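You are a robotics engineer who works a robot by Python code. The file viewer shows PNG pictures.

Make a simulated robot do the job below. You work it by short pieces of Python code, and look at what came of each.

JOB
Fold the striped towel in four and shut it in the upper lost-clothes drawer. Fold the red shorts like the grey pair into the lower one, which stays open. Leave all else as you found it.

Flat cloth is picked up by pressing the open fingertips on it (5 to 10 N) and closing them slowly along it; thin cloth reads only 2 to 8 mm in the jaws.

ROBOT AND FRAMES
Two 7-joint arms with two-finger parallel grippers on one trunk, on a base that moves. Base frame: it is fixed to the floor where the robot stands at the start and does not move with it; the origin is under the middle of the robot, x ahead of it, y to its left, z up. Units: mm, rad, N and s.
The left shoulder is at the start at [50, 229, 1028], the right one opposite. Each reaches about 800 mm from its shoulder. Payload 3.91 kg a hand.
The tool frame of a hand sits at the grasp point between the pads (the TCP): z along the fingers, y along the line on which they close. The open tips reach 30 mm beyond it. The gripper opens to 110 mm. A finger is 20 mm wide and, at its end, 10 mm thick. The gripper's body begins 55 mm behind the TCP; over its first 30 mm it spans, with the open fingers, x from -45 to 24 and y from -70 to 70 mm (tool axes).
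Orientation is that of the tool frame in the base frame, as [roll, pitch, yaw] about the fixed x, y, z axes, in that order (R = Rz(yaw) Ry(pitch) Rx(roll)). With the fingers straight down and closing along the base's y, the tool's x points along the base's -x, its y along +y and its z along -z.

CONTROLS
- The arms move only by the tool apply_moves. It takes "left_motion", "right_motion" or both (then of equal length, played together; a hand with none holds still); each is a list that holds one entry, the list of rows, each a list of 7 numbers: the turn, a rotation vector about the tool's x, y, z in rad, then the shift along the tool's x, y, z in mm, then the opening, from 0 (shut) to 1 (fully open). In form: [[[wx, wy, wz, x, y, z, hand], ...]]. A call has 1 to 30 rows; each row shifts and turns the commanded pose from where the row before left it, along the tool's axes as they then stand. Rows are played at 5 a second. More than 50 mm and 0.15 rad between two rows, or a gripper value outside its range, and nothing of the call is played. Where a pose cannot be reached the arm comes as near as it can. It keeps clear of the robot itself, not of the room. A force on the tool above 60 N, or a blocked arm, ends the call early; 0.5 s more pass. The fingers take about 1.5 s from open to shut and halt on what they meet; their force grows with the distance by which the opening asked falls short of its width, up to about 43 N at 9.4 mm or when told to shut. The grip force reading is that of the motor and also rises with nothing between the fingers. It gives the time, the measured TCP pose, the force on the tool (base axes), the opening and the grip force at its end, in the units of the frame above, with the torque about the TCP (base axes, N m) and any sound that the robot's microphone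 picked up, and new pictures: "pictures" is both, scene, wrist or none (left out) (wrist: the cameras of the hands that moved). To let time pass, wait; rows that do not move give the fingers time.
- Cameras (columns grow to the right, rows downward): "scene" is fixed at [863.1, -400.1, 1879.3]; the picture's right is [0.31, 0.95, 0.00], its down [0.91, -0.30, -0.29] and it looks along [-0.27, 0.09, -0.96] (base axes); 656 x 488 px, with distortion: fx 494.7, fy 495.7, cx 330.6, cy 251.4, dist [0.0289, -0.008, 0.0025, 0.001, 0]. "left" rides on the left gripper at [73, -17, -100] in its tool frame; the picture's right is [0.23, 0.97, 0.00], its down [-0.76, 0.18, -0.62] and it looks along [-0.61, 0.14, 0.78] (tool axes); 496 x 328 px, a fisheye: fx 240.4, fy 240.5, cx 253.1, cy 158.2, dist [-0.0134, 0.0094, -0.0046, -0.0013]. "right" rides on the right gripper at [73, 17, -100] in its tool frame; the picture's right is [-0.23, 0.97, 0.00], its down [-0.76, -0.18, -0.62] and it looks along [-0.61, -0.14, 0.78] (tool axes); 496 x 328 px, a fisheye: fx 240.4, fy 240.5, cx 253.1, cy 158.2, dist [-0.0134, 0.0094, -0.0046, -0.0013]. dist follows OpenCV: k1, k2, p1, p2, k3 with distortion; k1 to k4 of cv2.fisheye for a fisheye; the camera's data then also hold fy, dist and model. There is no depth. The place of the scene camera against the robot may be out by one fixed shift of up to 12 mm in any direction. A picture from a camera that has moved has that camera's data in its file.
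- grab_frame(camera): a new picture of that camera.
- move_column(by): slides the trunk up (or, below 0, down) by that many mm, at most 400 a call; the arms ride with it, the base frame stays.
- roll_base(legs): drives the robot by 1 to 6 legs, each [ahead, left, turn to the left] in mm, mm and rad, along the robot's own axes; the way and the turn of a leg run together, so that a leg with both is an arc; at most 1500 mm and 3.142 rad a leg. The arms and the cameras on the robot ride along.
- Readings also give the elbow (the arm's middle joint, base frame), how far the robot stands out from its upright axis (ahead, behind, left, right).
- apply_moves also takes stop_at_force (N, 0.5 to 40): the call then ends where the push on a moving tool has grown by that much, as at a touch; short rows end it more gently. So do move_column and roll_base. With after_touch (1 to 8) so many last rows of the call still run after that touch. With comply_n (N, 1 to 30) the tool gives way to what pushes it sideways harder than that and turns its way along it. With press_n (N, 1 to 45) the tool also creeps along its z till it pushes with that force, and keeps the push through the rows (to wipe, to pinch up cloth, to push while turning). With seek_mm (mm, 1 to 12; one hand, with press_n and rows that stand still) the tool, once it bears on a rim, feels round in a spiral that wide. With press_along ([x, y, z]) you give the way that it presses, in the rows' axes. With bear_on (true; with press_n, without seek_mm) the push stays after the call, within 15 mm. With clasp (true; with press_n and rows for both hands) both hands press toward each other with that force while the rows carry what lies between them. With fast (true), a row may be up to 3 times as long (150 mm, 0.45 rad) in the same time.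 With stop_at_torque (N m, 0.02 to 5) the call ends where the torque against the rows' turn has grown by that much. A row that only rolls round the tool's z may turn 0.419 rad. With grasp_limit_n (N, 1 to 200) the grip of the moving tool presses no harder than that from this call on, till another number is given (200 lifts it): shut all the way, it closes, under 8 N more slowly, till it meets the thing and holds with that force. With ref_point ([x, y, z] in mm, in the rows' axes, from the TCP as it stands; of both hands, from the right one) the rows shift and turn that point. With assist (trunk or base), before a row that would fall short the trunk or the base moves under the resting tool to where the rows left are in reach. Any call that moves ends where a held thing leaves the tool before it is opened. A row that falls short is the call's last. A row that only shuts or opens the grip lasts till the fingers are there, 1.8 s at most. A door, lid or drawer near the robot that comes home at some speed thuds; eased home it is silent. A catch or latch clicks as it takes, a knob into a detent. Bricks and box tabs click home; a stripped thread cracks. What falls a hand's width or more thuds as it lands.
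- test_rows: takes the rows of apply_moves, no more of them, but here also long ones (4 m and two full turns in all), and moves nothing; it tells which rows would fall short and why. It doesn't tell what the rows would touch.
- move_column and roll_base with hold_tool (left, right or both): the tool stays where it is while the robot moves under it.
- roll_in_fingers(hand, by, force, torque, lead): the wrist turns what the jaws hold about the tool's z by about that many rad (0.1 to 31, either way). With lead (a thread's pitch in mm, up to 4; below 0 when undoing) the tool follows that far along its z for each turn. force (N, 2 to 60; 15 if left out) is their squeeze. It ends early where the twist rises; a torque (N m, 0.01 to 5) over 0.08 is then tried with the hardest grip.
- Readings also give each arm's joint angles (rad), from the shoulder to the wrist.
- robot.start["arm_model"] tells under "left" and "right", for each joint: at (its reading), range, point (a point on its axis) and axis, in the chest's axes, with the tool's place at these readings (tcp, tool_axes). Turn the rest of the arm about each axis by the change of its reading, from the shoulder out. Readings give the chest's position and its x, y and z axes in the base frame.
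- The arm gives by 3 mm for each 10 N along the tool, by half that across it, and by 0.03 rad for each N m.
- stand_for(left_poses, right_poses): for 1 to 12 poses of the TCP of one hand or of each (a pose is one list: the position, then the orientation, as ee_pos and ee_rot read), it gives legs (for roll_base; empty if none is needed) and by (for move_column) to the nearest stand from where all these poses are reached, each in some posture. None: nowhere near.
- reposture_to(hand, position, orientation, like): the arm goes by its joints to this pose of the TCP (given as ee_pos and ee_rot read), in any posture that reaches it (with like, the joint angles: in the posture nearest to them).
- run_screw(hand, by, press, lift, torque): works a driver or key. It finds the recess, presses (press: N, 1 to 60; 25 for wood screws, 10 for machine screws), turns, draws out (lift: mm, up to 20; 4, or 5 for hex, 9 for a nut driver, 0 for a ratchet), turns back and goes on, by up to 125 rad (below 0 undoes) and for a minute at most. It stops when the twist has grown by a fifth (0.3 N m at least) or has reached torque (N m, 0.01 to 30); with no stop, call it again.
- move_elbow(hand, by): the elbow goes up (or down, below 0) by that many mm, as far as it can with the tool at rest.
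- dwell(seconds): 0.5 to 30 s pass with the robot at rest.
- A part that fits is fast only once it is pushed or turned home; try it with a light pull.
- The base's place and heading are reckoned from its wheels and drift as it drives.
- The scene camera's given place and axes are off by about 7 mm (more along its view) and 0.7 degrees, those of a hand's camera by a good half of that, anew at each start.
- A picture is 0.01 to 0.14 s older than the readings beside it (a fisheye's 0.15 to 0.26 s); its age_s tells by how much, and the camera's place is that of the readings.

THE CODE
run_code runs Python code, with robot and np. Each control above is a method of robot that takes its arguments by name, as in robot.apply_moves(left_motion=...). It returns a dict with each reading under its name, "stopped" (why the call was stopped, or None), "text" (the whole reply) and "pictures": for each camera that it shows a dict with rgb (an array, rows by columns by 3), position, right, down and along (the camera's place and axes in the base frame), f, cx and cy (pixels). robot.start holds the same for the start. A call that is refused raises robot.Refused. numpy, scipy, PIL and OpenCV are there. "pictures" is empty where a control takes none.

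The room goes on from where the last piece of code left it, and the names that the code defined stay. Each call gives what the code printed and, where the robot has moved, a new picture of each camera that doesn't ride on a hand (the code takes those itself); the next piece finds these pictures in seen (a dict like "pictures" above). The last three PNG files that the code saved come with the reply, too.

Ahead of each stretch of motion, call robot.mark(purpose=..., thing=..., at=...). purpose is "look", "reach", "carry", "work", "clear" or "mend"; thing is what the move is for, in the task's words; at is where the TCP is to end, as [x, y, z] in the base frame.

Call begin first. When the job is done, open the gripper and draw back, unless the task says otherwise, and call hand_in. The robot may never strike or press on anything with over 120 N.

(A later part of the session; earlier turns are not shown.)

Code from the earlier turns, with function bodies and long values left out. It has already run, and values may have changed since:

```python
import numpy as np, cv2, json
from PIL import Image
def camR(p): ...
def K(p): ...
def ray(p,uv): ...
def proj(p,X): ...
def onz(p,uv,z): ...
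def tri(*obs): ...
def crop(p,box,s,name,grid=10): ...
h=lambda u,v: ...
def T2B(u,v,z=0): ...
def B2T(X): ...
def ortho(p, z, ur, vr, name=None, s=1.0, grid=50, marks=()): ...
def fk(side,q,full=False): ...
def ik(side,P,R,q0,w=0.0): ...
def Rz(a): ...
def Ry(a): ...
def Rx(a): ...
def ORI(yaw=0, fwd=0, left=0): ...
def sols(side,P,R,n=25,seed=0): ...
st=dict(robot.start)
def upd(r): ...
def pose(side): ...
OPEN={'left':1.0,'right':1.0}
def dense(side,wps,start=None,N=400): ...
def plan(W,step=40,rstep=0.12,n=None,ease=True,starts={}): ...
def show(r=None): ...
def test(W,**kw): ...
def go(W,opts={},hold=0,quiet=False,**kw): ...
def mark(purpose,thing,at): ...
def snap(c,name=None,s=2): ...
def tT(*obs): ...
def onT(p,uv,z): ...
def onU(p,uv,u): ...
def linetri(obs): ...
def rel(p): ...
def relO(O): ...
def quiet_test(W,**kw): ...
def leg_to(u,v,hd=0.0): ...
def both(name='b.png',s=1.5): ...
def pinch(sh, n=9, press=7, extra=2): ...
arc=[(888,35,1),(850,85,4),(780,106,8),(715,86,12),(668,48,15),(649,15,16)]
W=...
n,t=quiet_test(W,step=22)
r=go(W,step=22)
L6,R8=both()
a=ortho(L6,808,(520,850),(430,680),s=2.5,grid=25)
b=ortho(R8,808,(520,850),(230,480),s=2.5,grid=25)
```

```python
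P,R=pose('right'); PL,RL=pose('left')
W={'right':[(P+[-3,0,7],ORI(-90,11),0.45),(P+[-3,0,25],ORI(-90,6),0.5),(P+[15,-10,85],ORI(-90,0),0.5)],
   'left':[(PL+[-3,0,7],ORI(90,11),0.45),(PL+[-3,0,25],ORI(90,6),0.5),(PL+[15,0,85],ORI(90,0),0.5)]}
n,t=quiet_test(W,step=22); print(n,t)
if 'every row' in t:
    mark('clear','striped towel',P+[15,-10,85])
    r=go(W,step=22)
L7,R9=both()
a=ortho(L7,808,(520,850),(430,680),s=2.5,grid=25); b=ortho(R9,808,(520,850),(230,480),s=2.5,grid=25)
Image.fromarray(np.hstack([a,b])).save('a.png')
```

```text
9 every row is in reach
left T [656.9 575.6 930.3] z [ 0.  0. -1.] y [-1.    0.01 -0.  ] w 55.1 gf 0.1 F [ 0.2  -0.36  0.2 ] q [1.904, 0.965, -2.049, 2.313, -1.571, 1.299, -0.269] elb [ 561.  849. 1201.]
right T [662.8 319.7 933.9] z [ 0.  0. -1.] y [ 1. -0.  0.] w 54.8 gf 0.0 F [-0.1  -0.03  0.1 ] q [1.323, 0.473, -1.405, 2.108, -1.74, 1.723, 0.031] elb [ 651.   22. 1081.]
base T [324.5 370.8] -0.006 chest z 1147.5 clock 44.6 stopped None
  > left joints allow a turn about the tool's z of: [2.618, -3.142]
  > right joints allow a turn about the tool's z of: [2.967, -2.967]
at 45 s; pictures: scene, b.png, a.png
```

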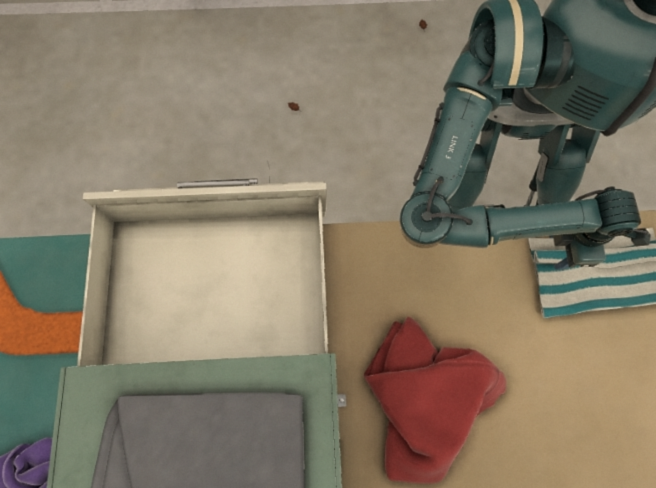

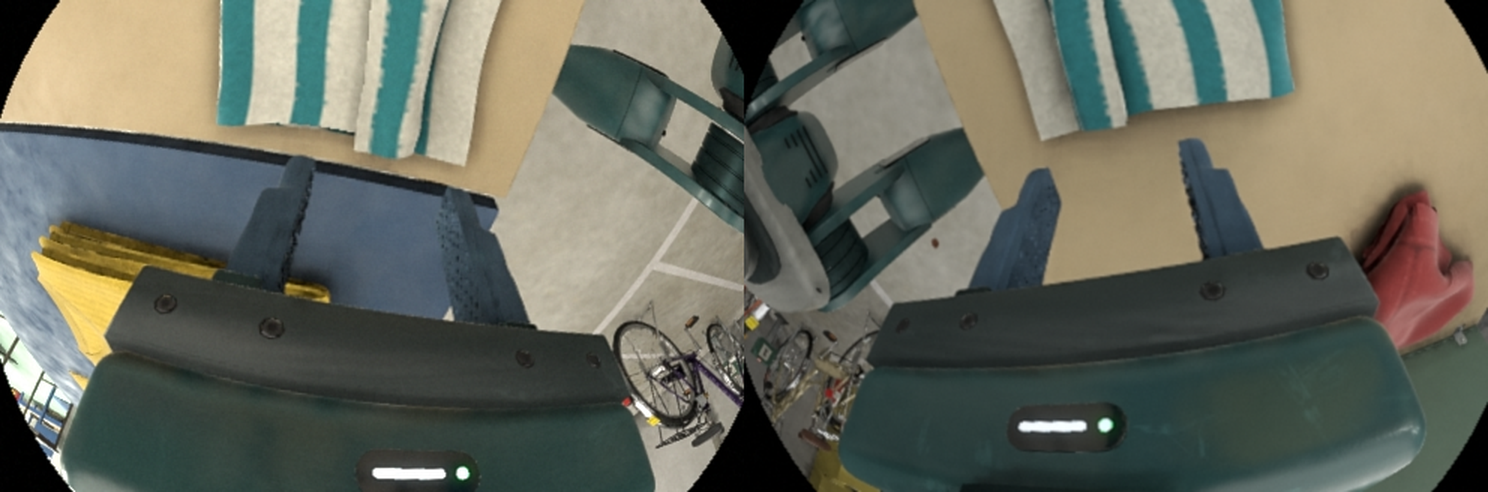

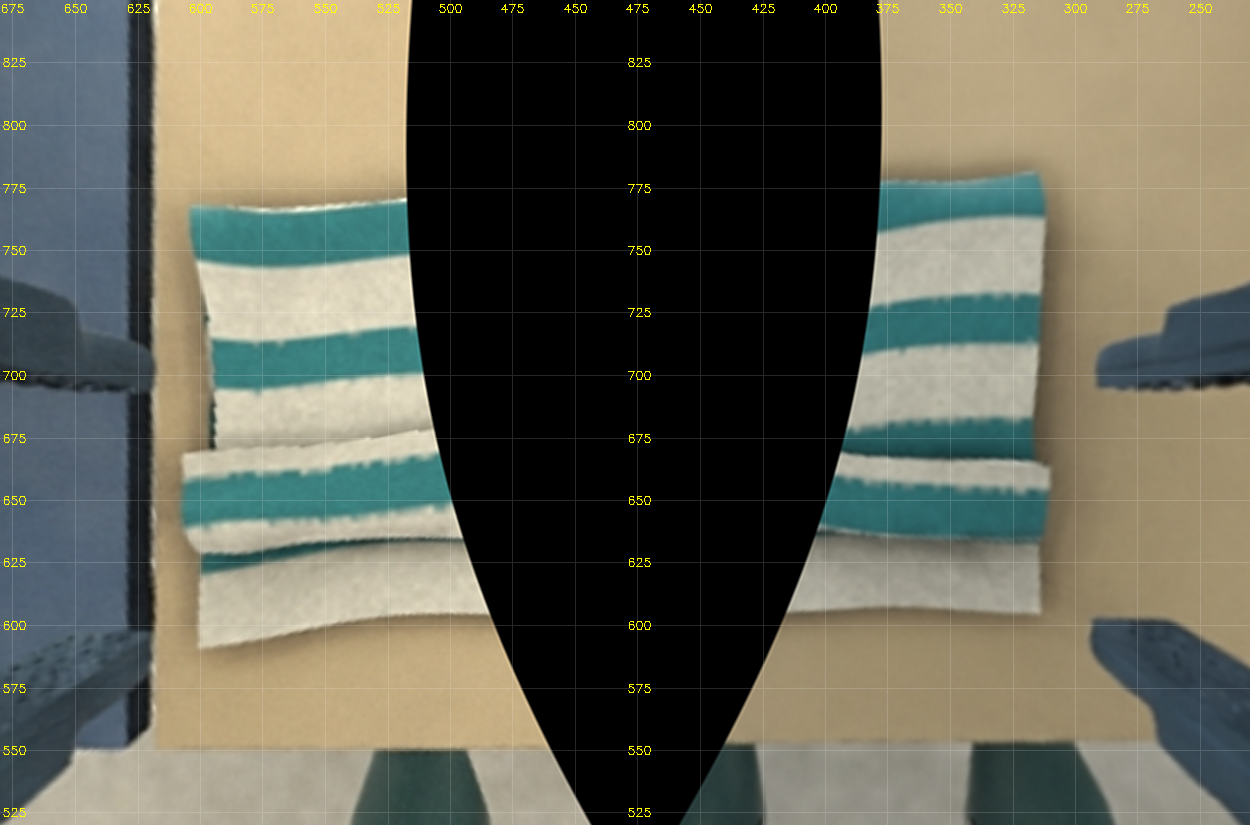

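```python
mark('mend','striped towel',(694,342,841))
W={'right':[((692,338,890),ORI(-90,-2),0.1),((695,342,849),ORI(-90,-3),0.0)],
   'left':[((694,569,885),ORI(90,-2),0.1),((697,567,843),ORI(90,-3),0.0)]}
n,t=quiet_test(W,step=20); print(n,t)
if 'every row' in t:
    r=go(W,step=20,quiet=True)
    z=[[0,0,0,0,0,0,0]]*5
    r=upd(robot.apply_moves(left_motion=[z],right_motion=[z],press_n=4)); show(r)
L8,R10=both()
```

```text
7 every row is in reach
left T [696.5 567.6 836.5] z [-0.05  0.   -1.  ] y [-1.   -0.    0.05] w 0.0 gf 32.9 F [0.24 0.27 2.5 ] q [1.679, 0.806, -2.126, 2.04, -1.677, 1.131, -0.333] elb [ 605.  816. 1162.]
right T [694.9 341.6 842.4] z [-0.05 -0.   -1.  ] y [ 1.   -0.   -0.05] w 0.0 gf 29.6 F [ 0.15 -0.17  0.6 ] q [1.192, 0.387, -1.525, 1.845, -1.885, 1.578, -0.124] elb [ 648.   46. 1040.]
base T [324.5 370.8] -0.006 chest z 1147.6 clock 48.4 stopped None
  > left joints allow a turn about the tool's z of: [2.618, -3.316]
  > right joints allow a turn about the tool's z of: [3.316, -2.793]
at 48 s; pictures: scene, b.png
```

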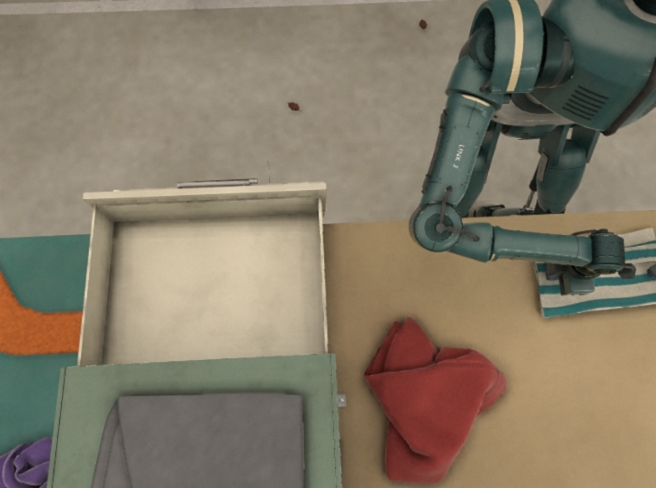

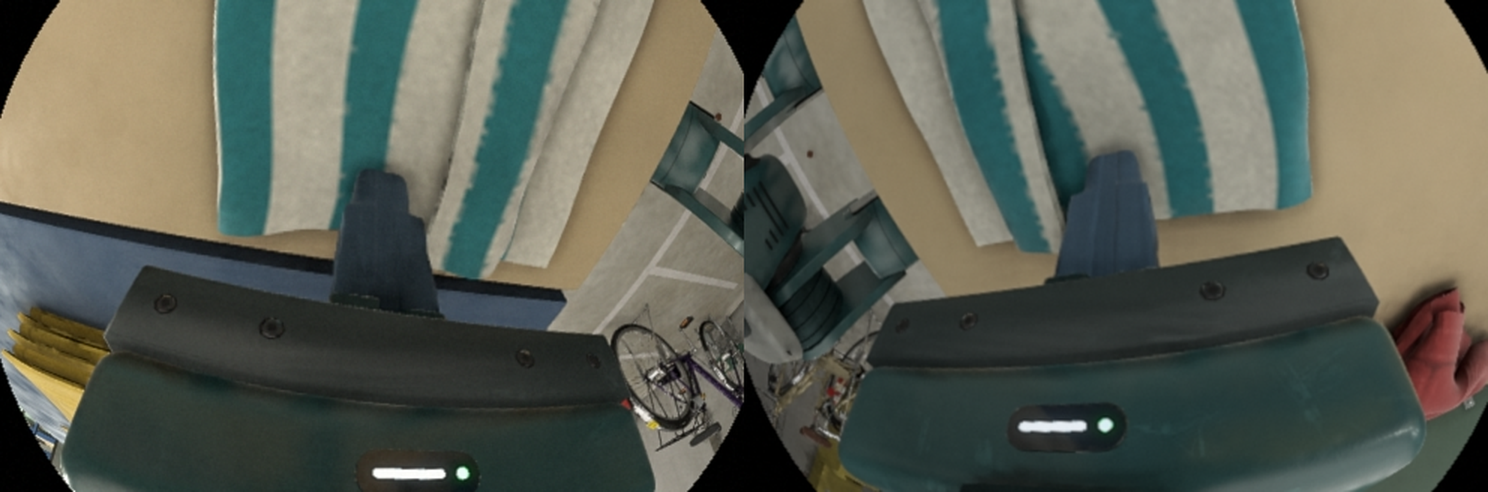

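```python
n=10; g1=0.85; d=g1*110/2/n
ml=[[0,0,0,0,0,0,0]]*2+[[0,0,0,0,d,0,g1*(i+1)/n] for i in range(n)]+[[0,0,0,0,0,0,g1]]
mr=[[0,0,0,0,0,0,0]]*2+[[0,0,0,0,-d,0,g1*(i+1)/n] for i in range(n)]+[[0,0,0,0,0,0,g1]]
r=upd(robot.apply_moves(left_motion=[ml],right_motion=[mr],press_n=4)); OPEN['left']=OPEN['right']=g1; show(r)
L9,R11=both()
```

```text
left T [650.  567.1 838.7] z [-0.05  0.   -1.  ] y [-1.    0.    0.05] w 93.4 gf 0.4 F [ 0.78 -0.2   1.7 ] q [1.677, 0.866, -2.149, 2.215, -1.78, 1.147, -0.199] elb [ 592.  829. 1159.]
right T [647.3 341.9 844.2] z [-0.05 -0.   -1.  ] y [ 1.    0.   -0.05] w 93.5 gf 0.0 F [ 0.46 -0.18  0.8 ] q [1.164, 0.407, -1.548, 2.009, -1.918, 1.6, 0.016] elb [ 643.   41. 1032.]
base T [324.5 370.8] -0.006 chest z 1147.6 clock 51.4 stopped None
  > left joints allow a turn about the tool's z of: [2.793, -3.142]
  > right joints allow a turn about the tool's z of: [3.142, -2.967]
at 51 s; pictures: scene, b.png
```

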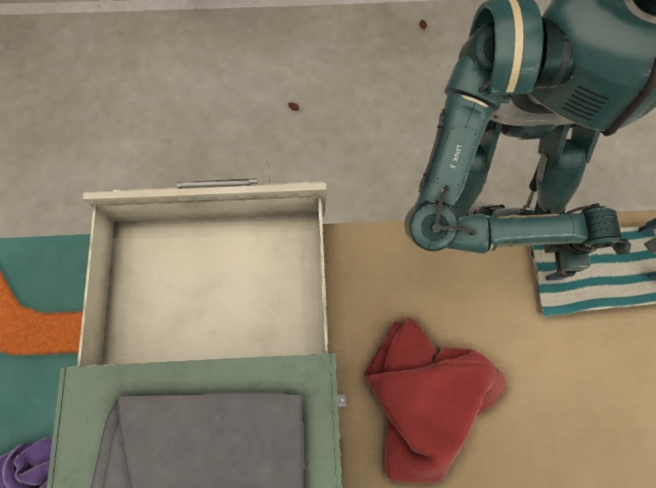

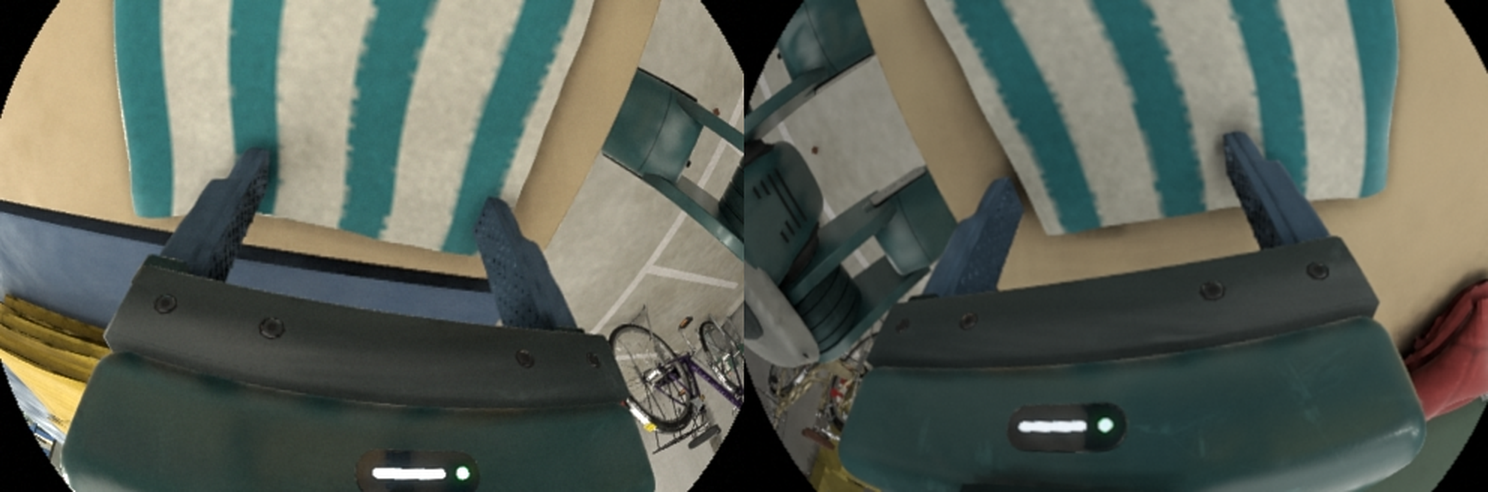

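```python
P,R=pose('right'); PL,RL=pose('left')
W={'right':[(P+[0,0,30],ORI(-90,-2),0.85),((675,270,920),ORI(-80,0),0.7),((690,180,935),ORI(-60,0),0.6)],
   'left':[(PL+[0,0,30],ORI(90,-2),0.85),((670,560,890),ORI(55,0),0.7),((686,550,880),ORI(0),0.5)]}
n,t=quiet_test(W,step=30); print(n,t)
if 'every row' in t:
    mark('reach','striped towel',(686,550,838))
    r=go(W,step=30)
L10=snap('left','b.png'); S4=snap('scene')
a=ortho(L10,808,(560,830),(280,650),s=2,grid=25); b=ortho(S4,808,(560,830),(280,650),s=2,grid=25)
Image.fromarray(np.hstack([a,b])).save('a.png')
```

```text
17 every row is in reach
left T [686.3 551.  878.5] z [-0.01 -0.   -1.  ] y [-0.  1. -0.] w 56.3 gf 0.0 F [-0.24 -0.27  0.1 ] q [1.777, 0.803, -2.094, 2.149, -1.644, 1.182, -1.813] elb [ 603.  814. 1185.]
right T [690.3 179.7 934.5] z [-0.01 -0.   -1.  ] y [ 0.87  0.5  -0.01] w 65.5 gf 0.0 F [0.1  0.03 0.1 ] q [1.323, 0.939, -1.37, 2.171, -1.684, 1.658, -0.883] elb [ 568.  -92. 1103.]
base T [324.5 370.8] -0.006 chest z 1147.6 clock 55.3 stopped None
  > left joints allow a turn about the tool's z of: [1.047, -4.712]
  > right joints allow a turn about the tool's z of: [3.84, -2.094]
at 55 s; pictures: scene, b.png, a.png
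```

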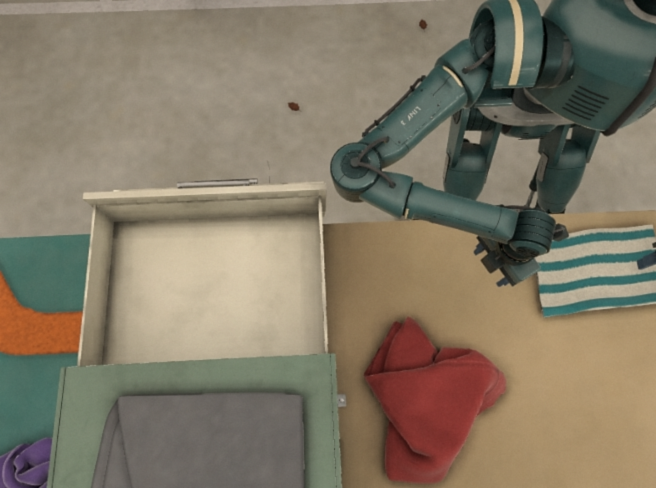

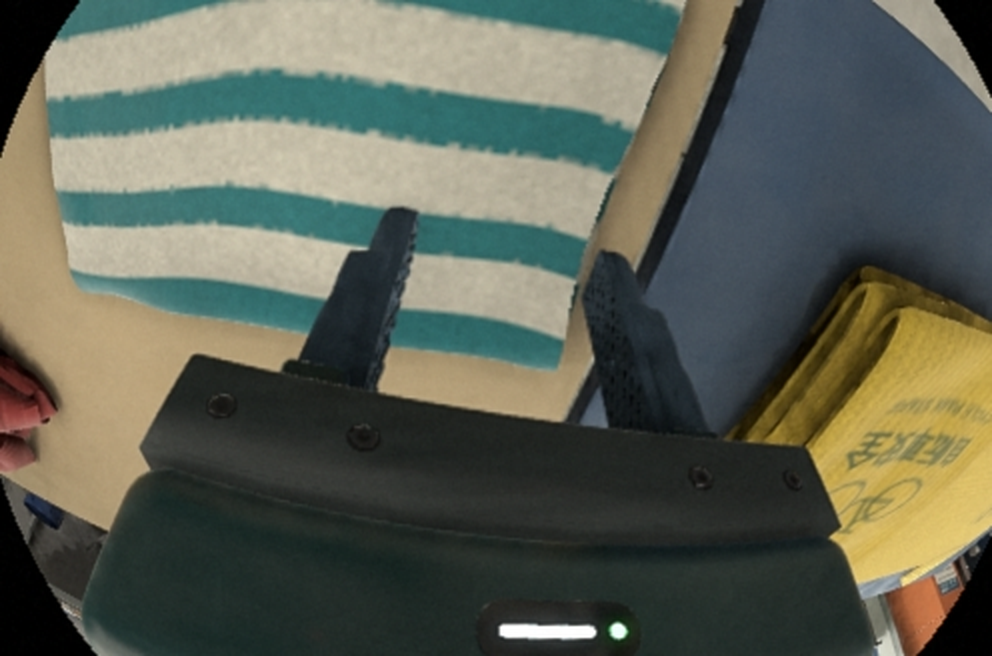

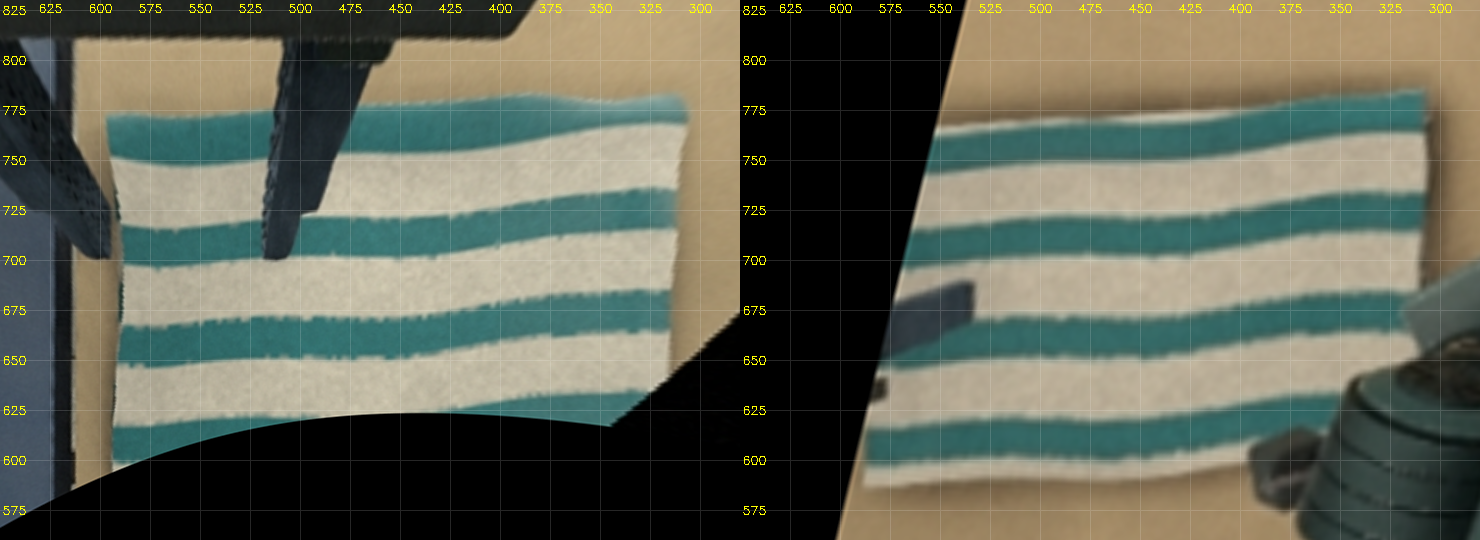

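```python
def pinch(sh,press=7,wait=5,extra=3,dg=0.055,gend=0.13):
    M={}; n=int(np.ceil(max((OPEN[s_]-gend)/dg for s_ in sh)))
    for s_,d in sh.items():
        P,R=pose(s_); g0=OPEN[s_]; dl=R.T@np.array(d,float); gs=[g0+(gend-g0)*(i+1)/n for i in range(n)]+[0.04,0.0]
        gs=[g0+(gend-g0)*(i+1)/n for i in range(n)]+[0.0]; rows=[[0,0,0,0,0,0,g0]]*wait; gp=g0
        for g in gs:
            f=(gp-max(g,0.06))/(g0-0.06); gp=g
            rows.append([0,0,0,float(dl[0]*f),float(dl[1]*f),0,float(g)])
        M[s_+'_motion']=[rows+[[0,0,0,0,0,0,0]]*extra]; OPEN[s_]=0
    r=upd(robot.apply_moves(**M,press_n=press)); show(r); return r
r=go({'left':[((679,550.5,841),ORI(0),0.5)]},step=20,quiet=True)
mark('work','striped towel',(679,528,836))
pinch({'left':(0,-22,0)},press=8)
L11=snap('left','b.png')
```

```text
left T [679.6 529.  835. ] z [ 0.01  0.01 -1.  ] y [-0.    1.    0.01] w 8.5 gf 40.2 F [0.33 1.85 7.7 ] q [1.658, 0.703, -2.114, 2.114, -1.787, 1.129, -1.691] elb [ 624.  791. 1159.]
right T [690.1 179.5 934.8] z [-0.01 -0.   -1.  ] y [ 0.87  0.5  -0.01] w 65.5 gf 0.2 F [ 0.03 -0.1   0.2 ] q [1.323, 0.939, -1.37, 2.171, -1.684, 1.658, -0.883] elb [ 568.  -92. 1103.]
base T [324.5 370.8] -0.006 chest z 1147.6 clock 59.9 stopped None
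  > left joints allow a turn about the tool's z of: [1.222, -4.712]
at 60 s; pictures: scene, b.png
```

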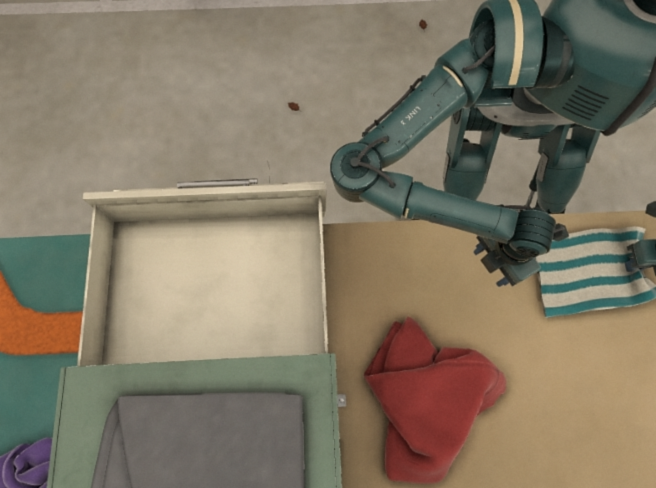

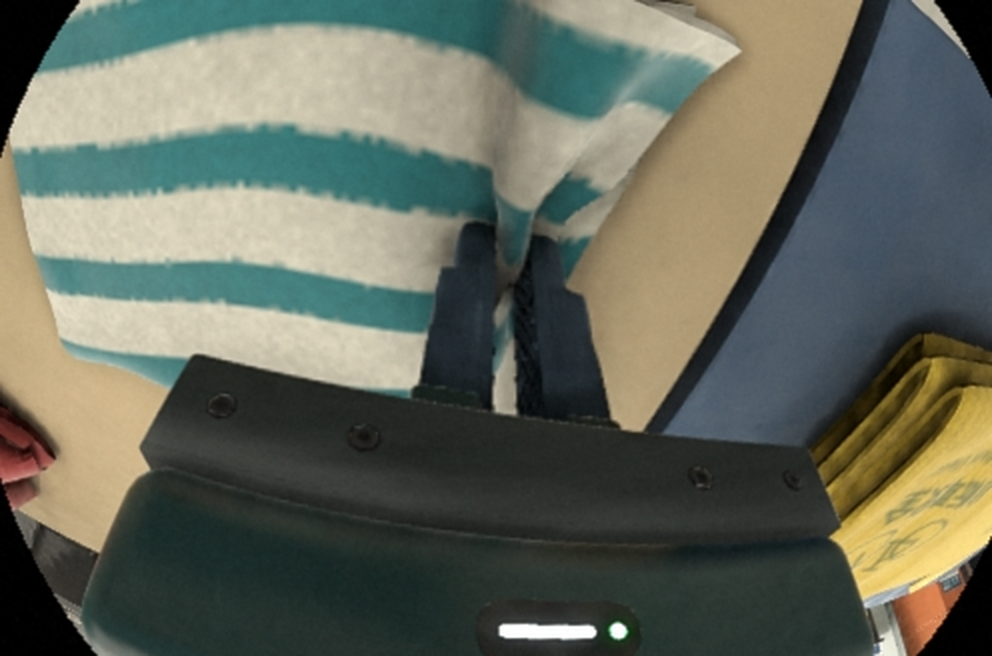

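```python
mark('work','striped towel',(692,376,852))
W={'left':[((680,522,865),ORI(0,0,1),0),((682,495,905),ORI(0,0,4),0),((686,452,915),ORI(0,0,9),0)]}
r=go(W,step=20)
L12=snap('left','b.png'); S5=snap('scene'); crop(S5,(496,190,656,350),6,'a.png')
```

```text
left T [684.9 451.7 912.3] z [-0.01  0.15 -0.99] y [0.   0.99 0.15] w 8.3 gf 38.6 F [-0.46 -0.23 -0.4 ] q [1.789, 0.389, -1.96, 2.005, -1.503, 1.363, -1.58] elb [ 666.  704. 1204.]
right T [690.3 179.8 934.7] z [-0.01 -0.   -1.  ] y [ 0.87  0.5  -0.01] w 65.5 gf 0.1 F [-0.03  0.1   0.1 ] q [1.323, 0.937, -1.37, 2.171, -1.684, 1.658, -0.883] elb [ 568.  -92. 1103.]
base T [324.5 370.8] -0.006 chest z 1147.9 clock 62.0 stopped None
  > left joints allow a turn about the tool's z of: [1.396, -4.538]
at 62 s; pictures: scene, b.png, a.png
```

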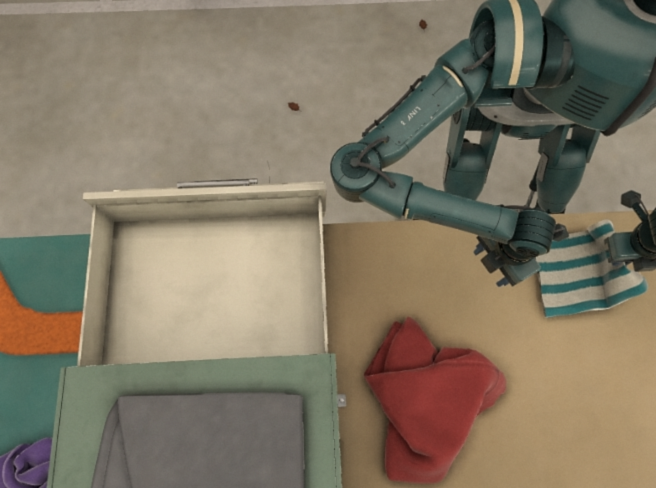

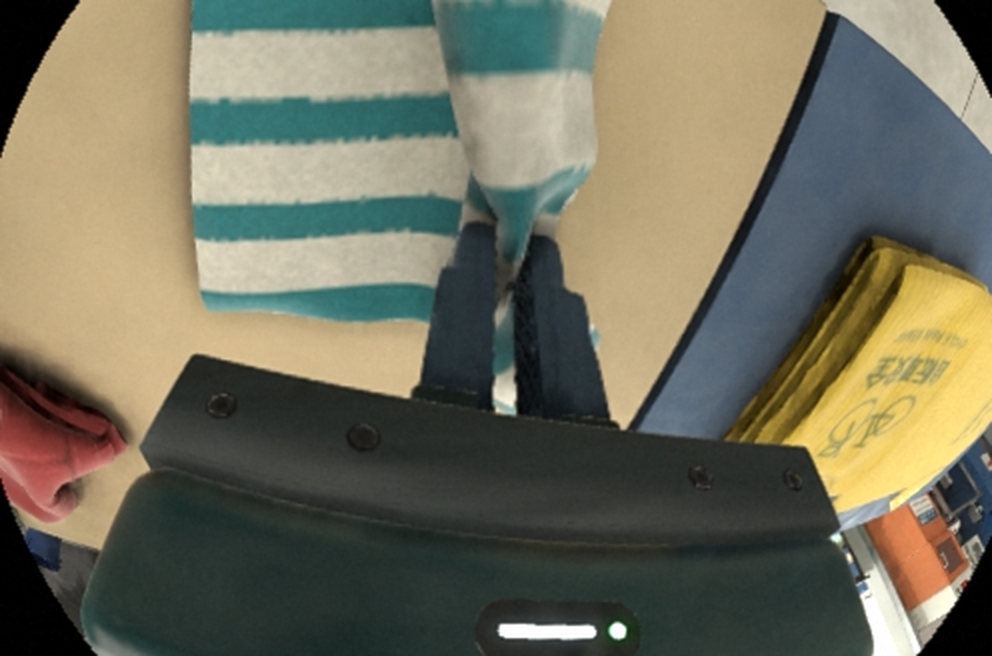

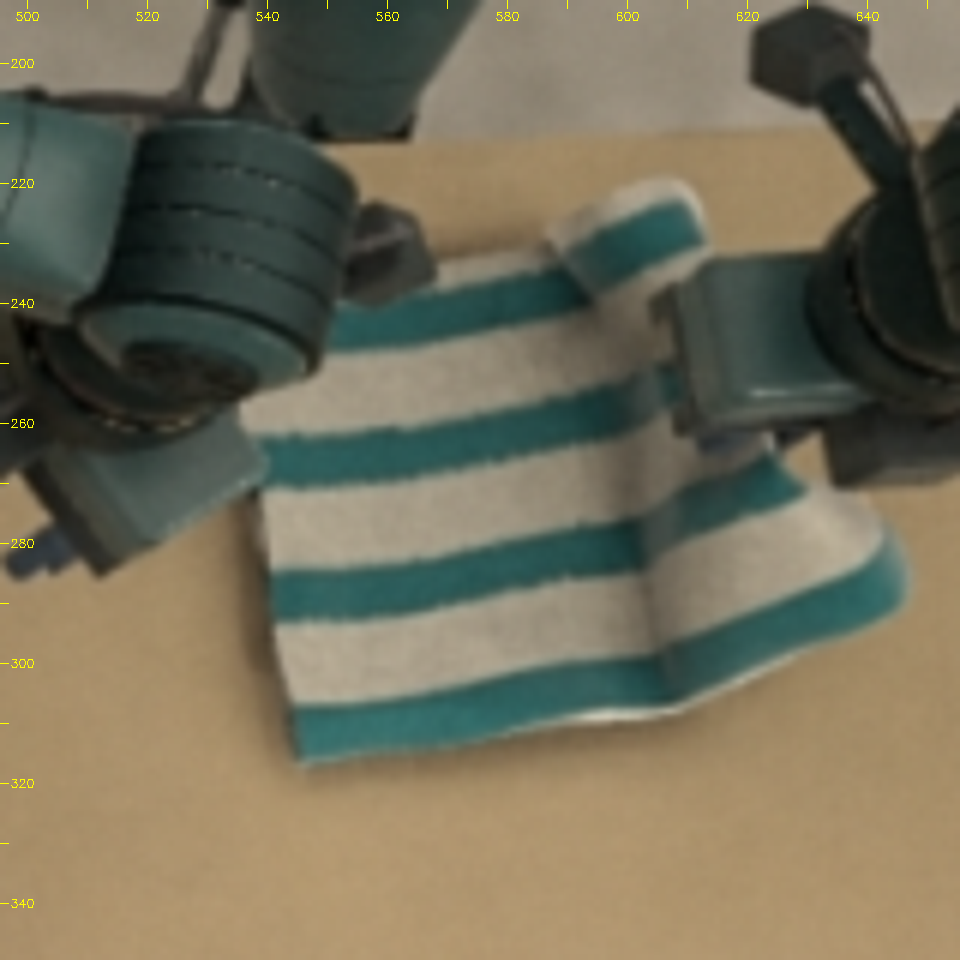

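```python
W={'left':[((689,412,897),ORI(0,0,14),0),((692,380,868),ORI(0,0,18),0),((692,372,851),ORI(0,0,20),0)]}
n,t=quiet_test(W,step=18); print(n,t)
if 'every row' in t: r=go(W,step=18)
L13=snap('left','b.png'); S5=snap('scene'); crop(S5,(496,190,656,350),6,'a.png')
ortho(L13,812,(560,830),(280,550),'c.png',s=3,grid=25);
```

```text
8 left hand would fall short: row 8 (row 8: the arm would meet the other arm; short by 6.0 mm and 0.017 rad; the last pose is in reach with the trunk moved by -50.0 mm; with assist the robot looks for a place from which the rows are in reach)
at 62 s; pictures: scene, b.png, a.png, c.png
```

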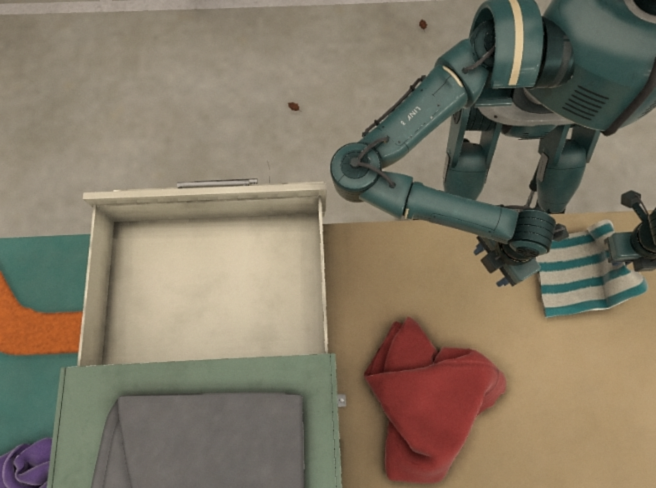

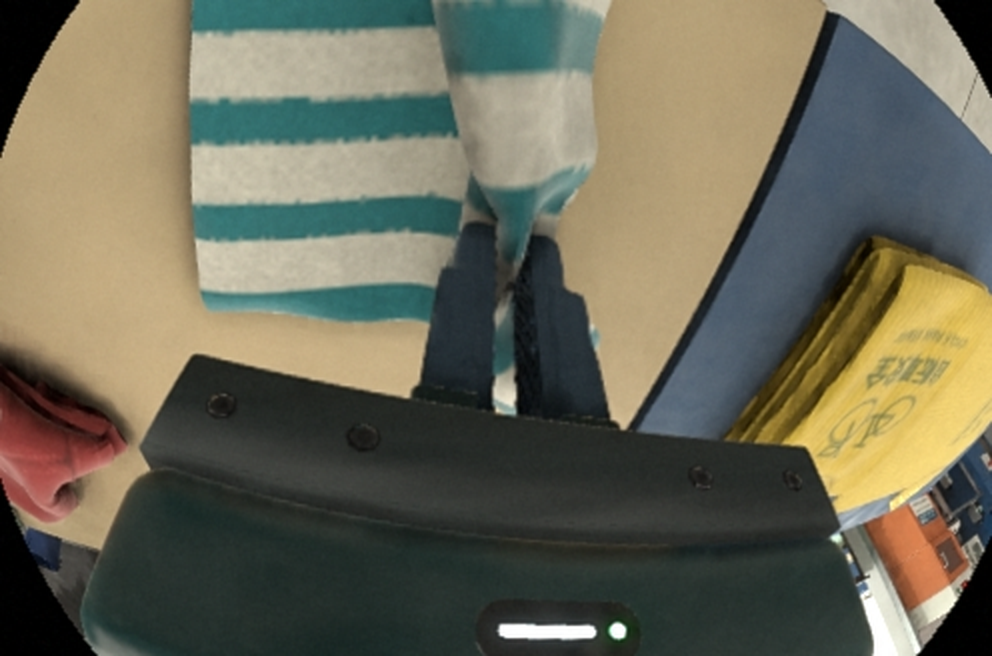

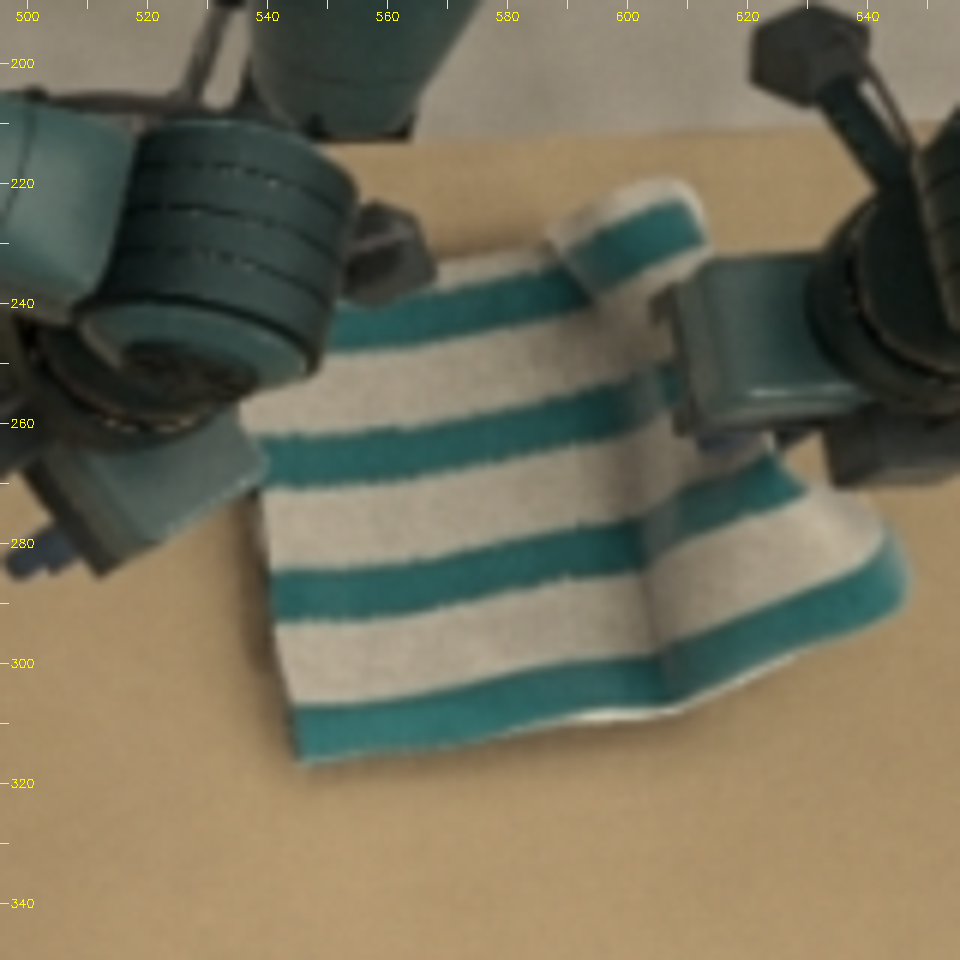

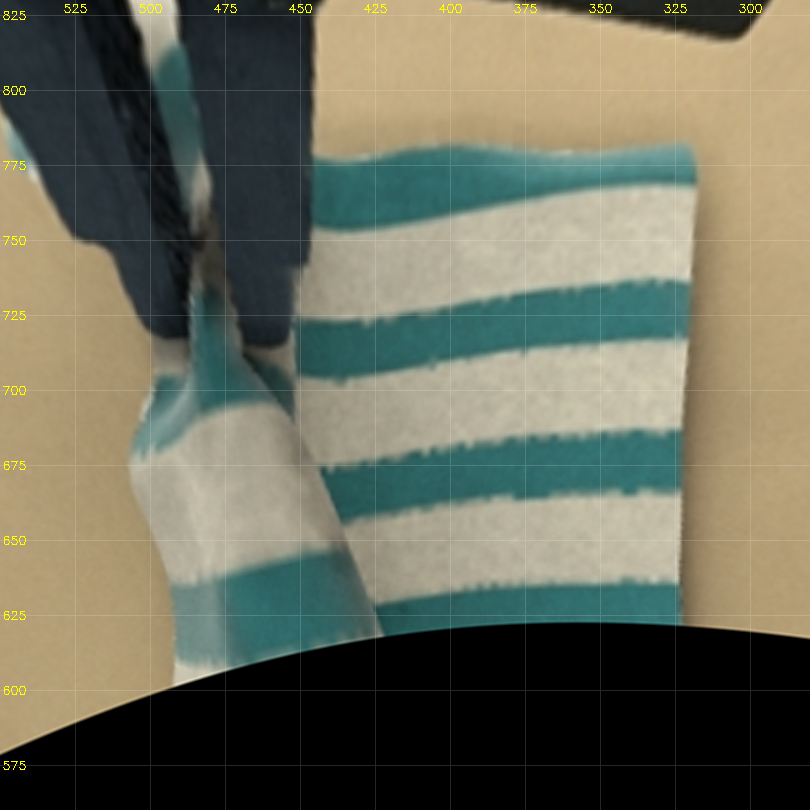

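```python
P,R=pose('right')
W={'left':[((689,412,897),ORI(0,0,14),0),((692,380,868),ORI(0,0,18),0),((692,373,851),ORI(0,0,20),0)],
   'right':[((750,178,938),R,0.6),((815,172,942),R,0.6),((840,168,944),R,0.6)]}
n,t=quiet_test(W,step=22); print(n,t)
if 'every row' in t: r=go(W,step=22)
L13=snap('left','b.png'); S5=snap('scene'); crop(S5,(496,190,656,350),6,'a.png')
ortho(L13,812,(560,830),(280,550),'c.png',s=3,grid=25);
```

```text
9 every row is in reach
left T [692.8 373.  851.5] z [ 0.    0.34 -0.94] y [-0.    0.94  0.34] w 8.2 gf 39.0 F [0.46 0.23 3.7 ] q [1.642, -0.021, -2.023, 1.623, -1.503, 1.461, -1.522] elb [ 685.  579. 1161.]
right T [840.3 167.5 944.3] z [-0.01 -0.   -1.  ] y [ 0.87  0.5  -0.01] w 65.5 gf 0.0 F [-0.03  0.1   0.2 ] q [1.396, 0.689, -1.358, 1.531, -1.707, 1.67, -1.276] elb [ 622.  -36. 1109.]
base T [324.5 370.8] -0.006 chest z 1148.0 clock 64.3 stopped None
  > left joints allow a turn about the tool's z of: [1.396, -4.538]
  > right joints allow a turn about the tool's z of: [4.363, -1.745]
at 64 s; pictures: scene, b.png, a.png, c.png
```

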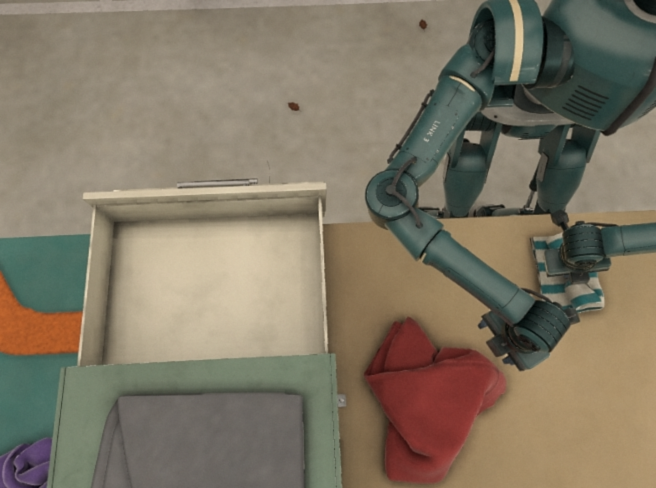

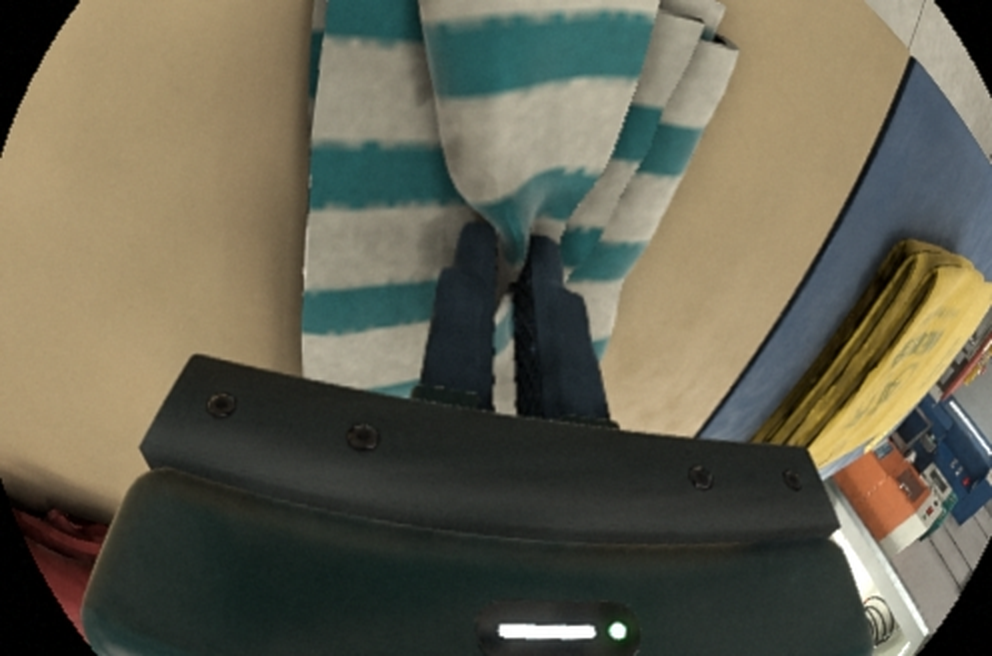

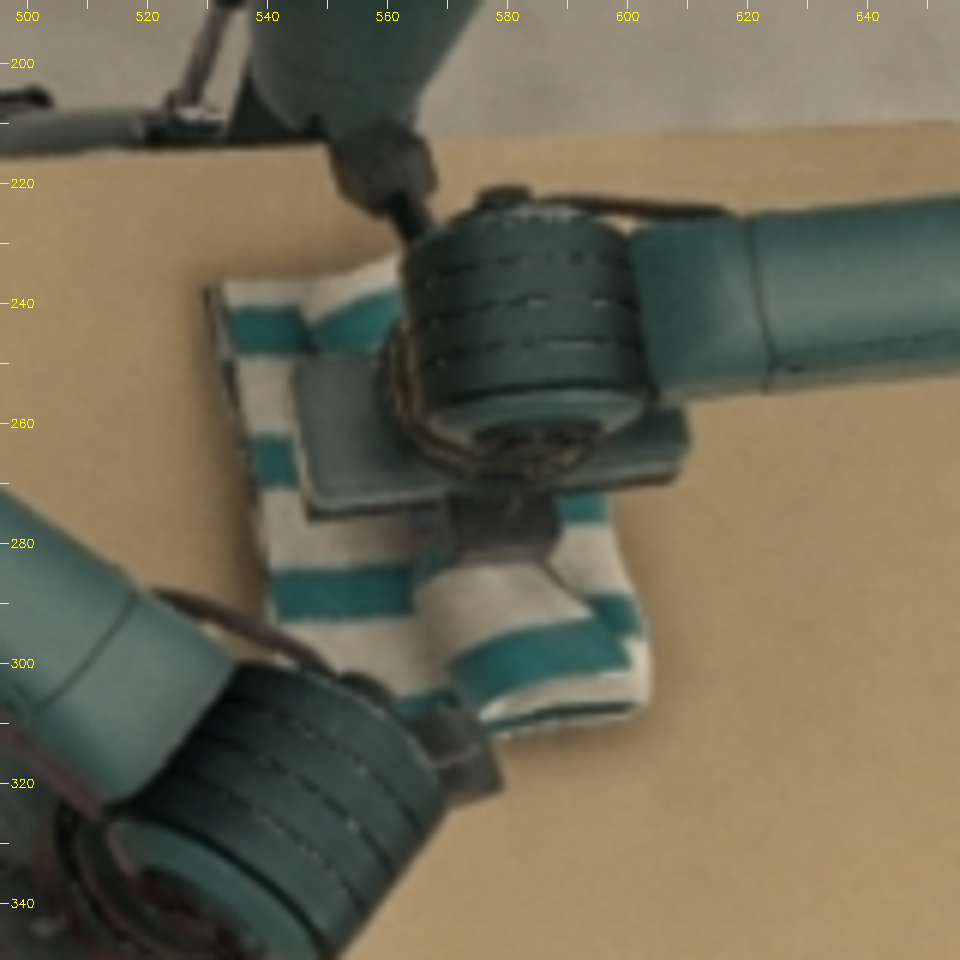

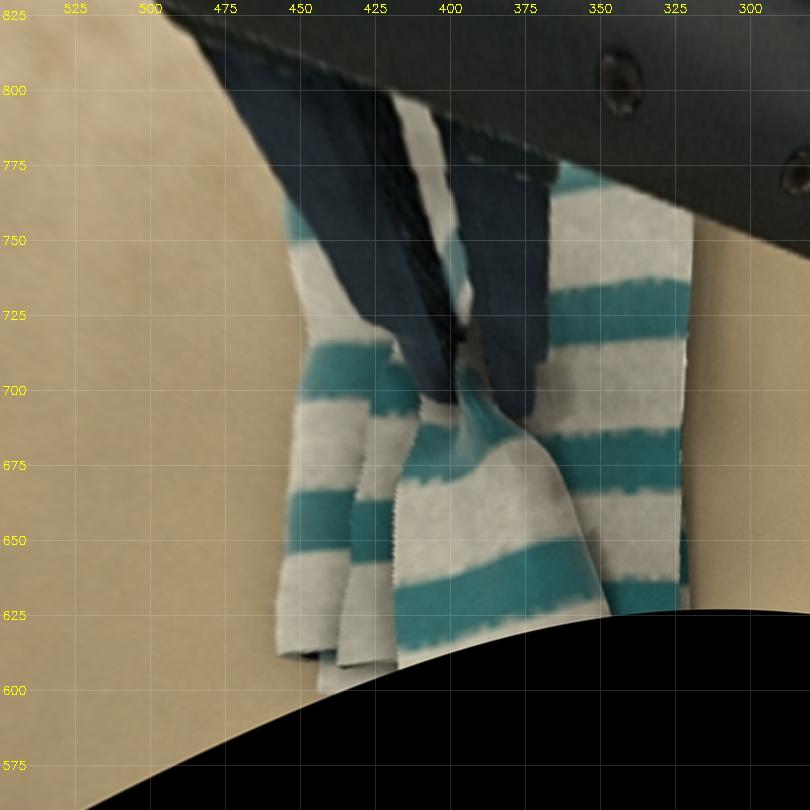

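```python
mark('work','striped towel',(692,330,850))
W={'left':[((692,368,854),ORI(0,0,12),0.25),((692,356,852),ORI(0,0,0),0.55),((692,325,851),ORI(0,0,-3),0.55)]}
n,t=quiet_test(W,step=12); print(n,t)
if 'every row' in t: r=go(W,step=12)
L14=snap('left','b.png'); S5=snap('scene'); crop(S5,(496,190,656,350),6,'a.png')
ortho(L14,812,(560,830),(250,520),'c.png',s=3,grid=25);
```

```text
8 every row is in reach
left T [691.7 325.3 851.2] z [-0.   -0.05 -1.  ] y [-0.    1.   -0.05] w 60.5 gf 0.6 F [-0.15  1.31  3.5 ] q [1.59, 0.099, -1.932, 1.716, -1.604, 1.164, -1.518] elb [ 687.  615. 1147.]
right T [840.1 167.9 944.4] z [-0. -0. -1.] y [ 0.87  0.5  -0.01] w 65.5 gf 0.0 F [-0.03  0.1   0.1 ] q [1.396, 0.689, -1.358, 1.532, -1.707, 1.67, -1.274] elb [ 622.  -36. 1109.]
base T [324.5 370.8] -0.006 chest z 1148.0 clock 66.5 stopped None
  > left joints allow a turn about the tool's z of: [1.396, -4.538]
at 67 s; pictures: scene, b.png, a.png, c.png
```

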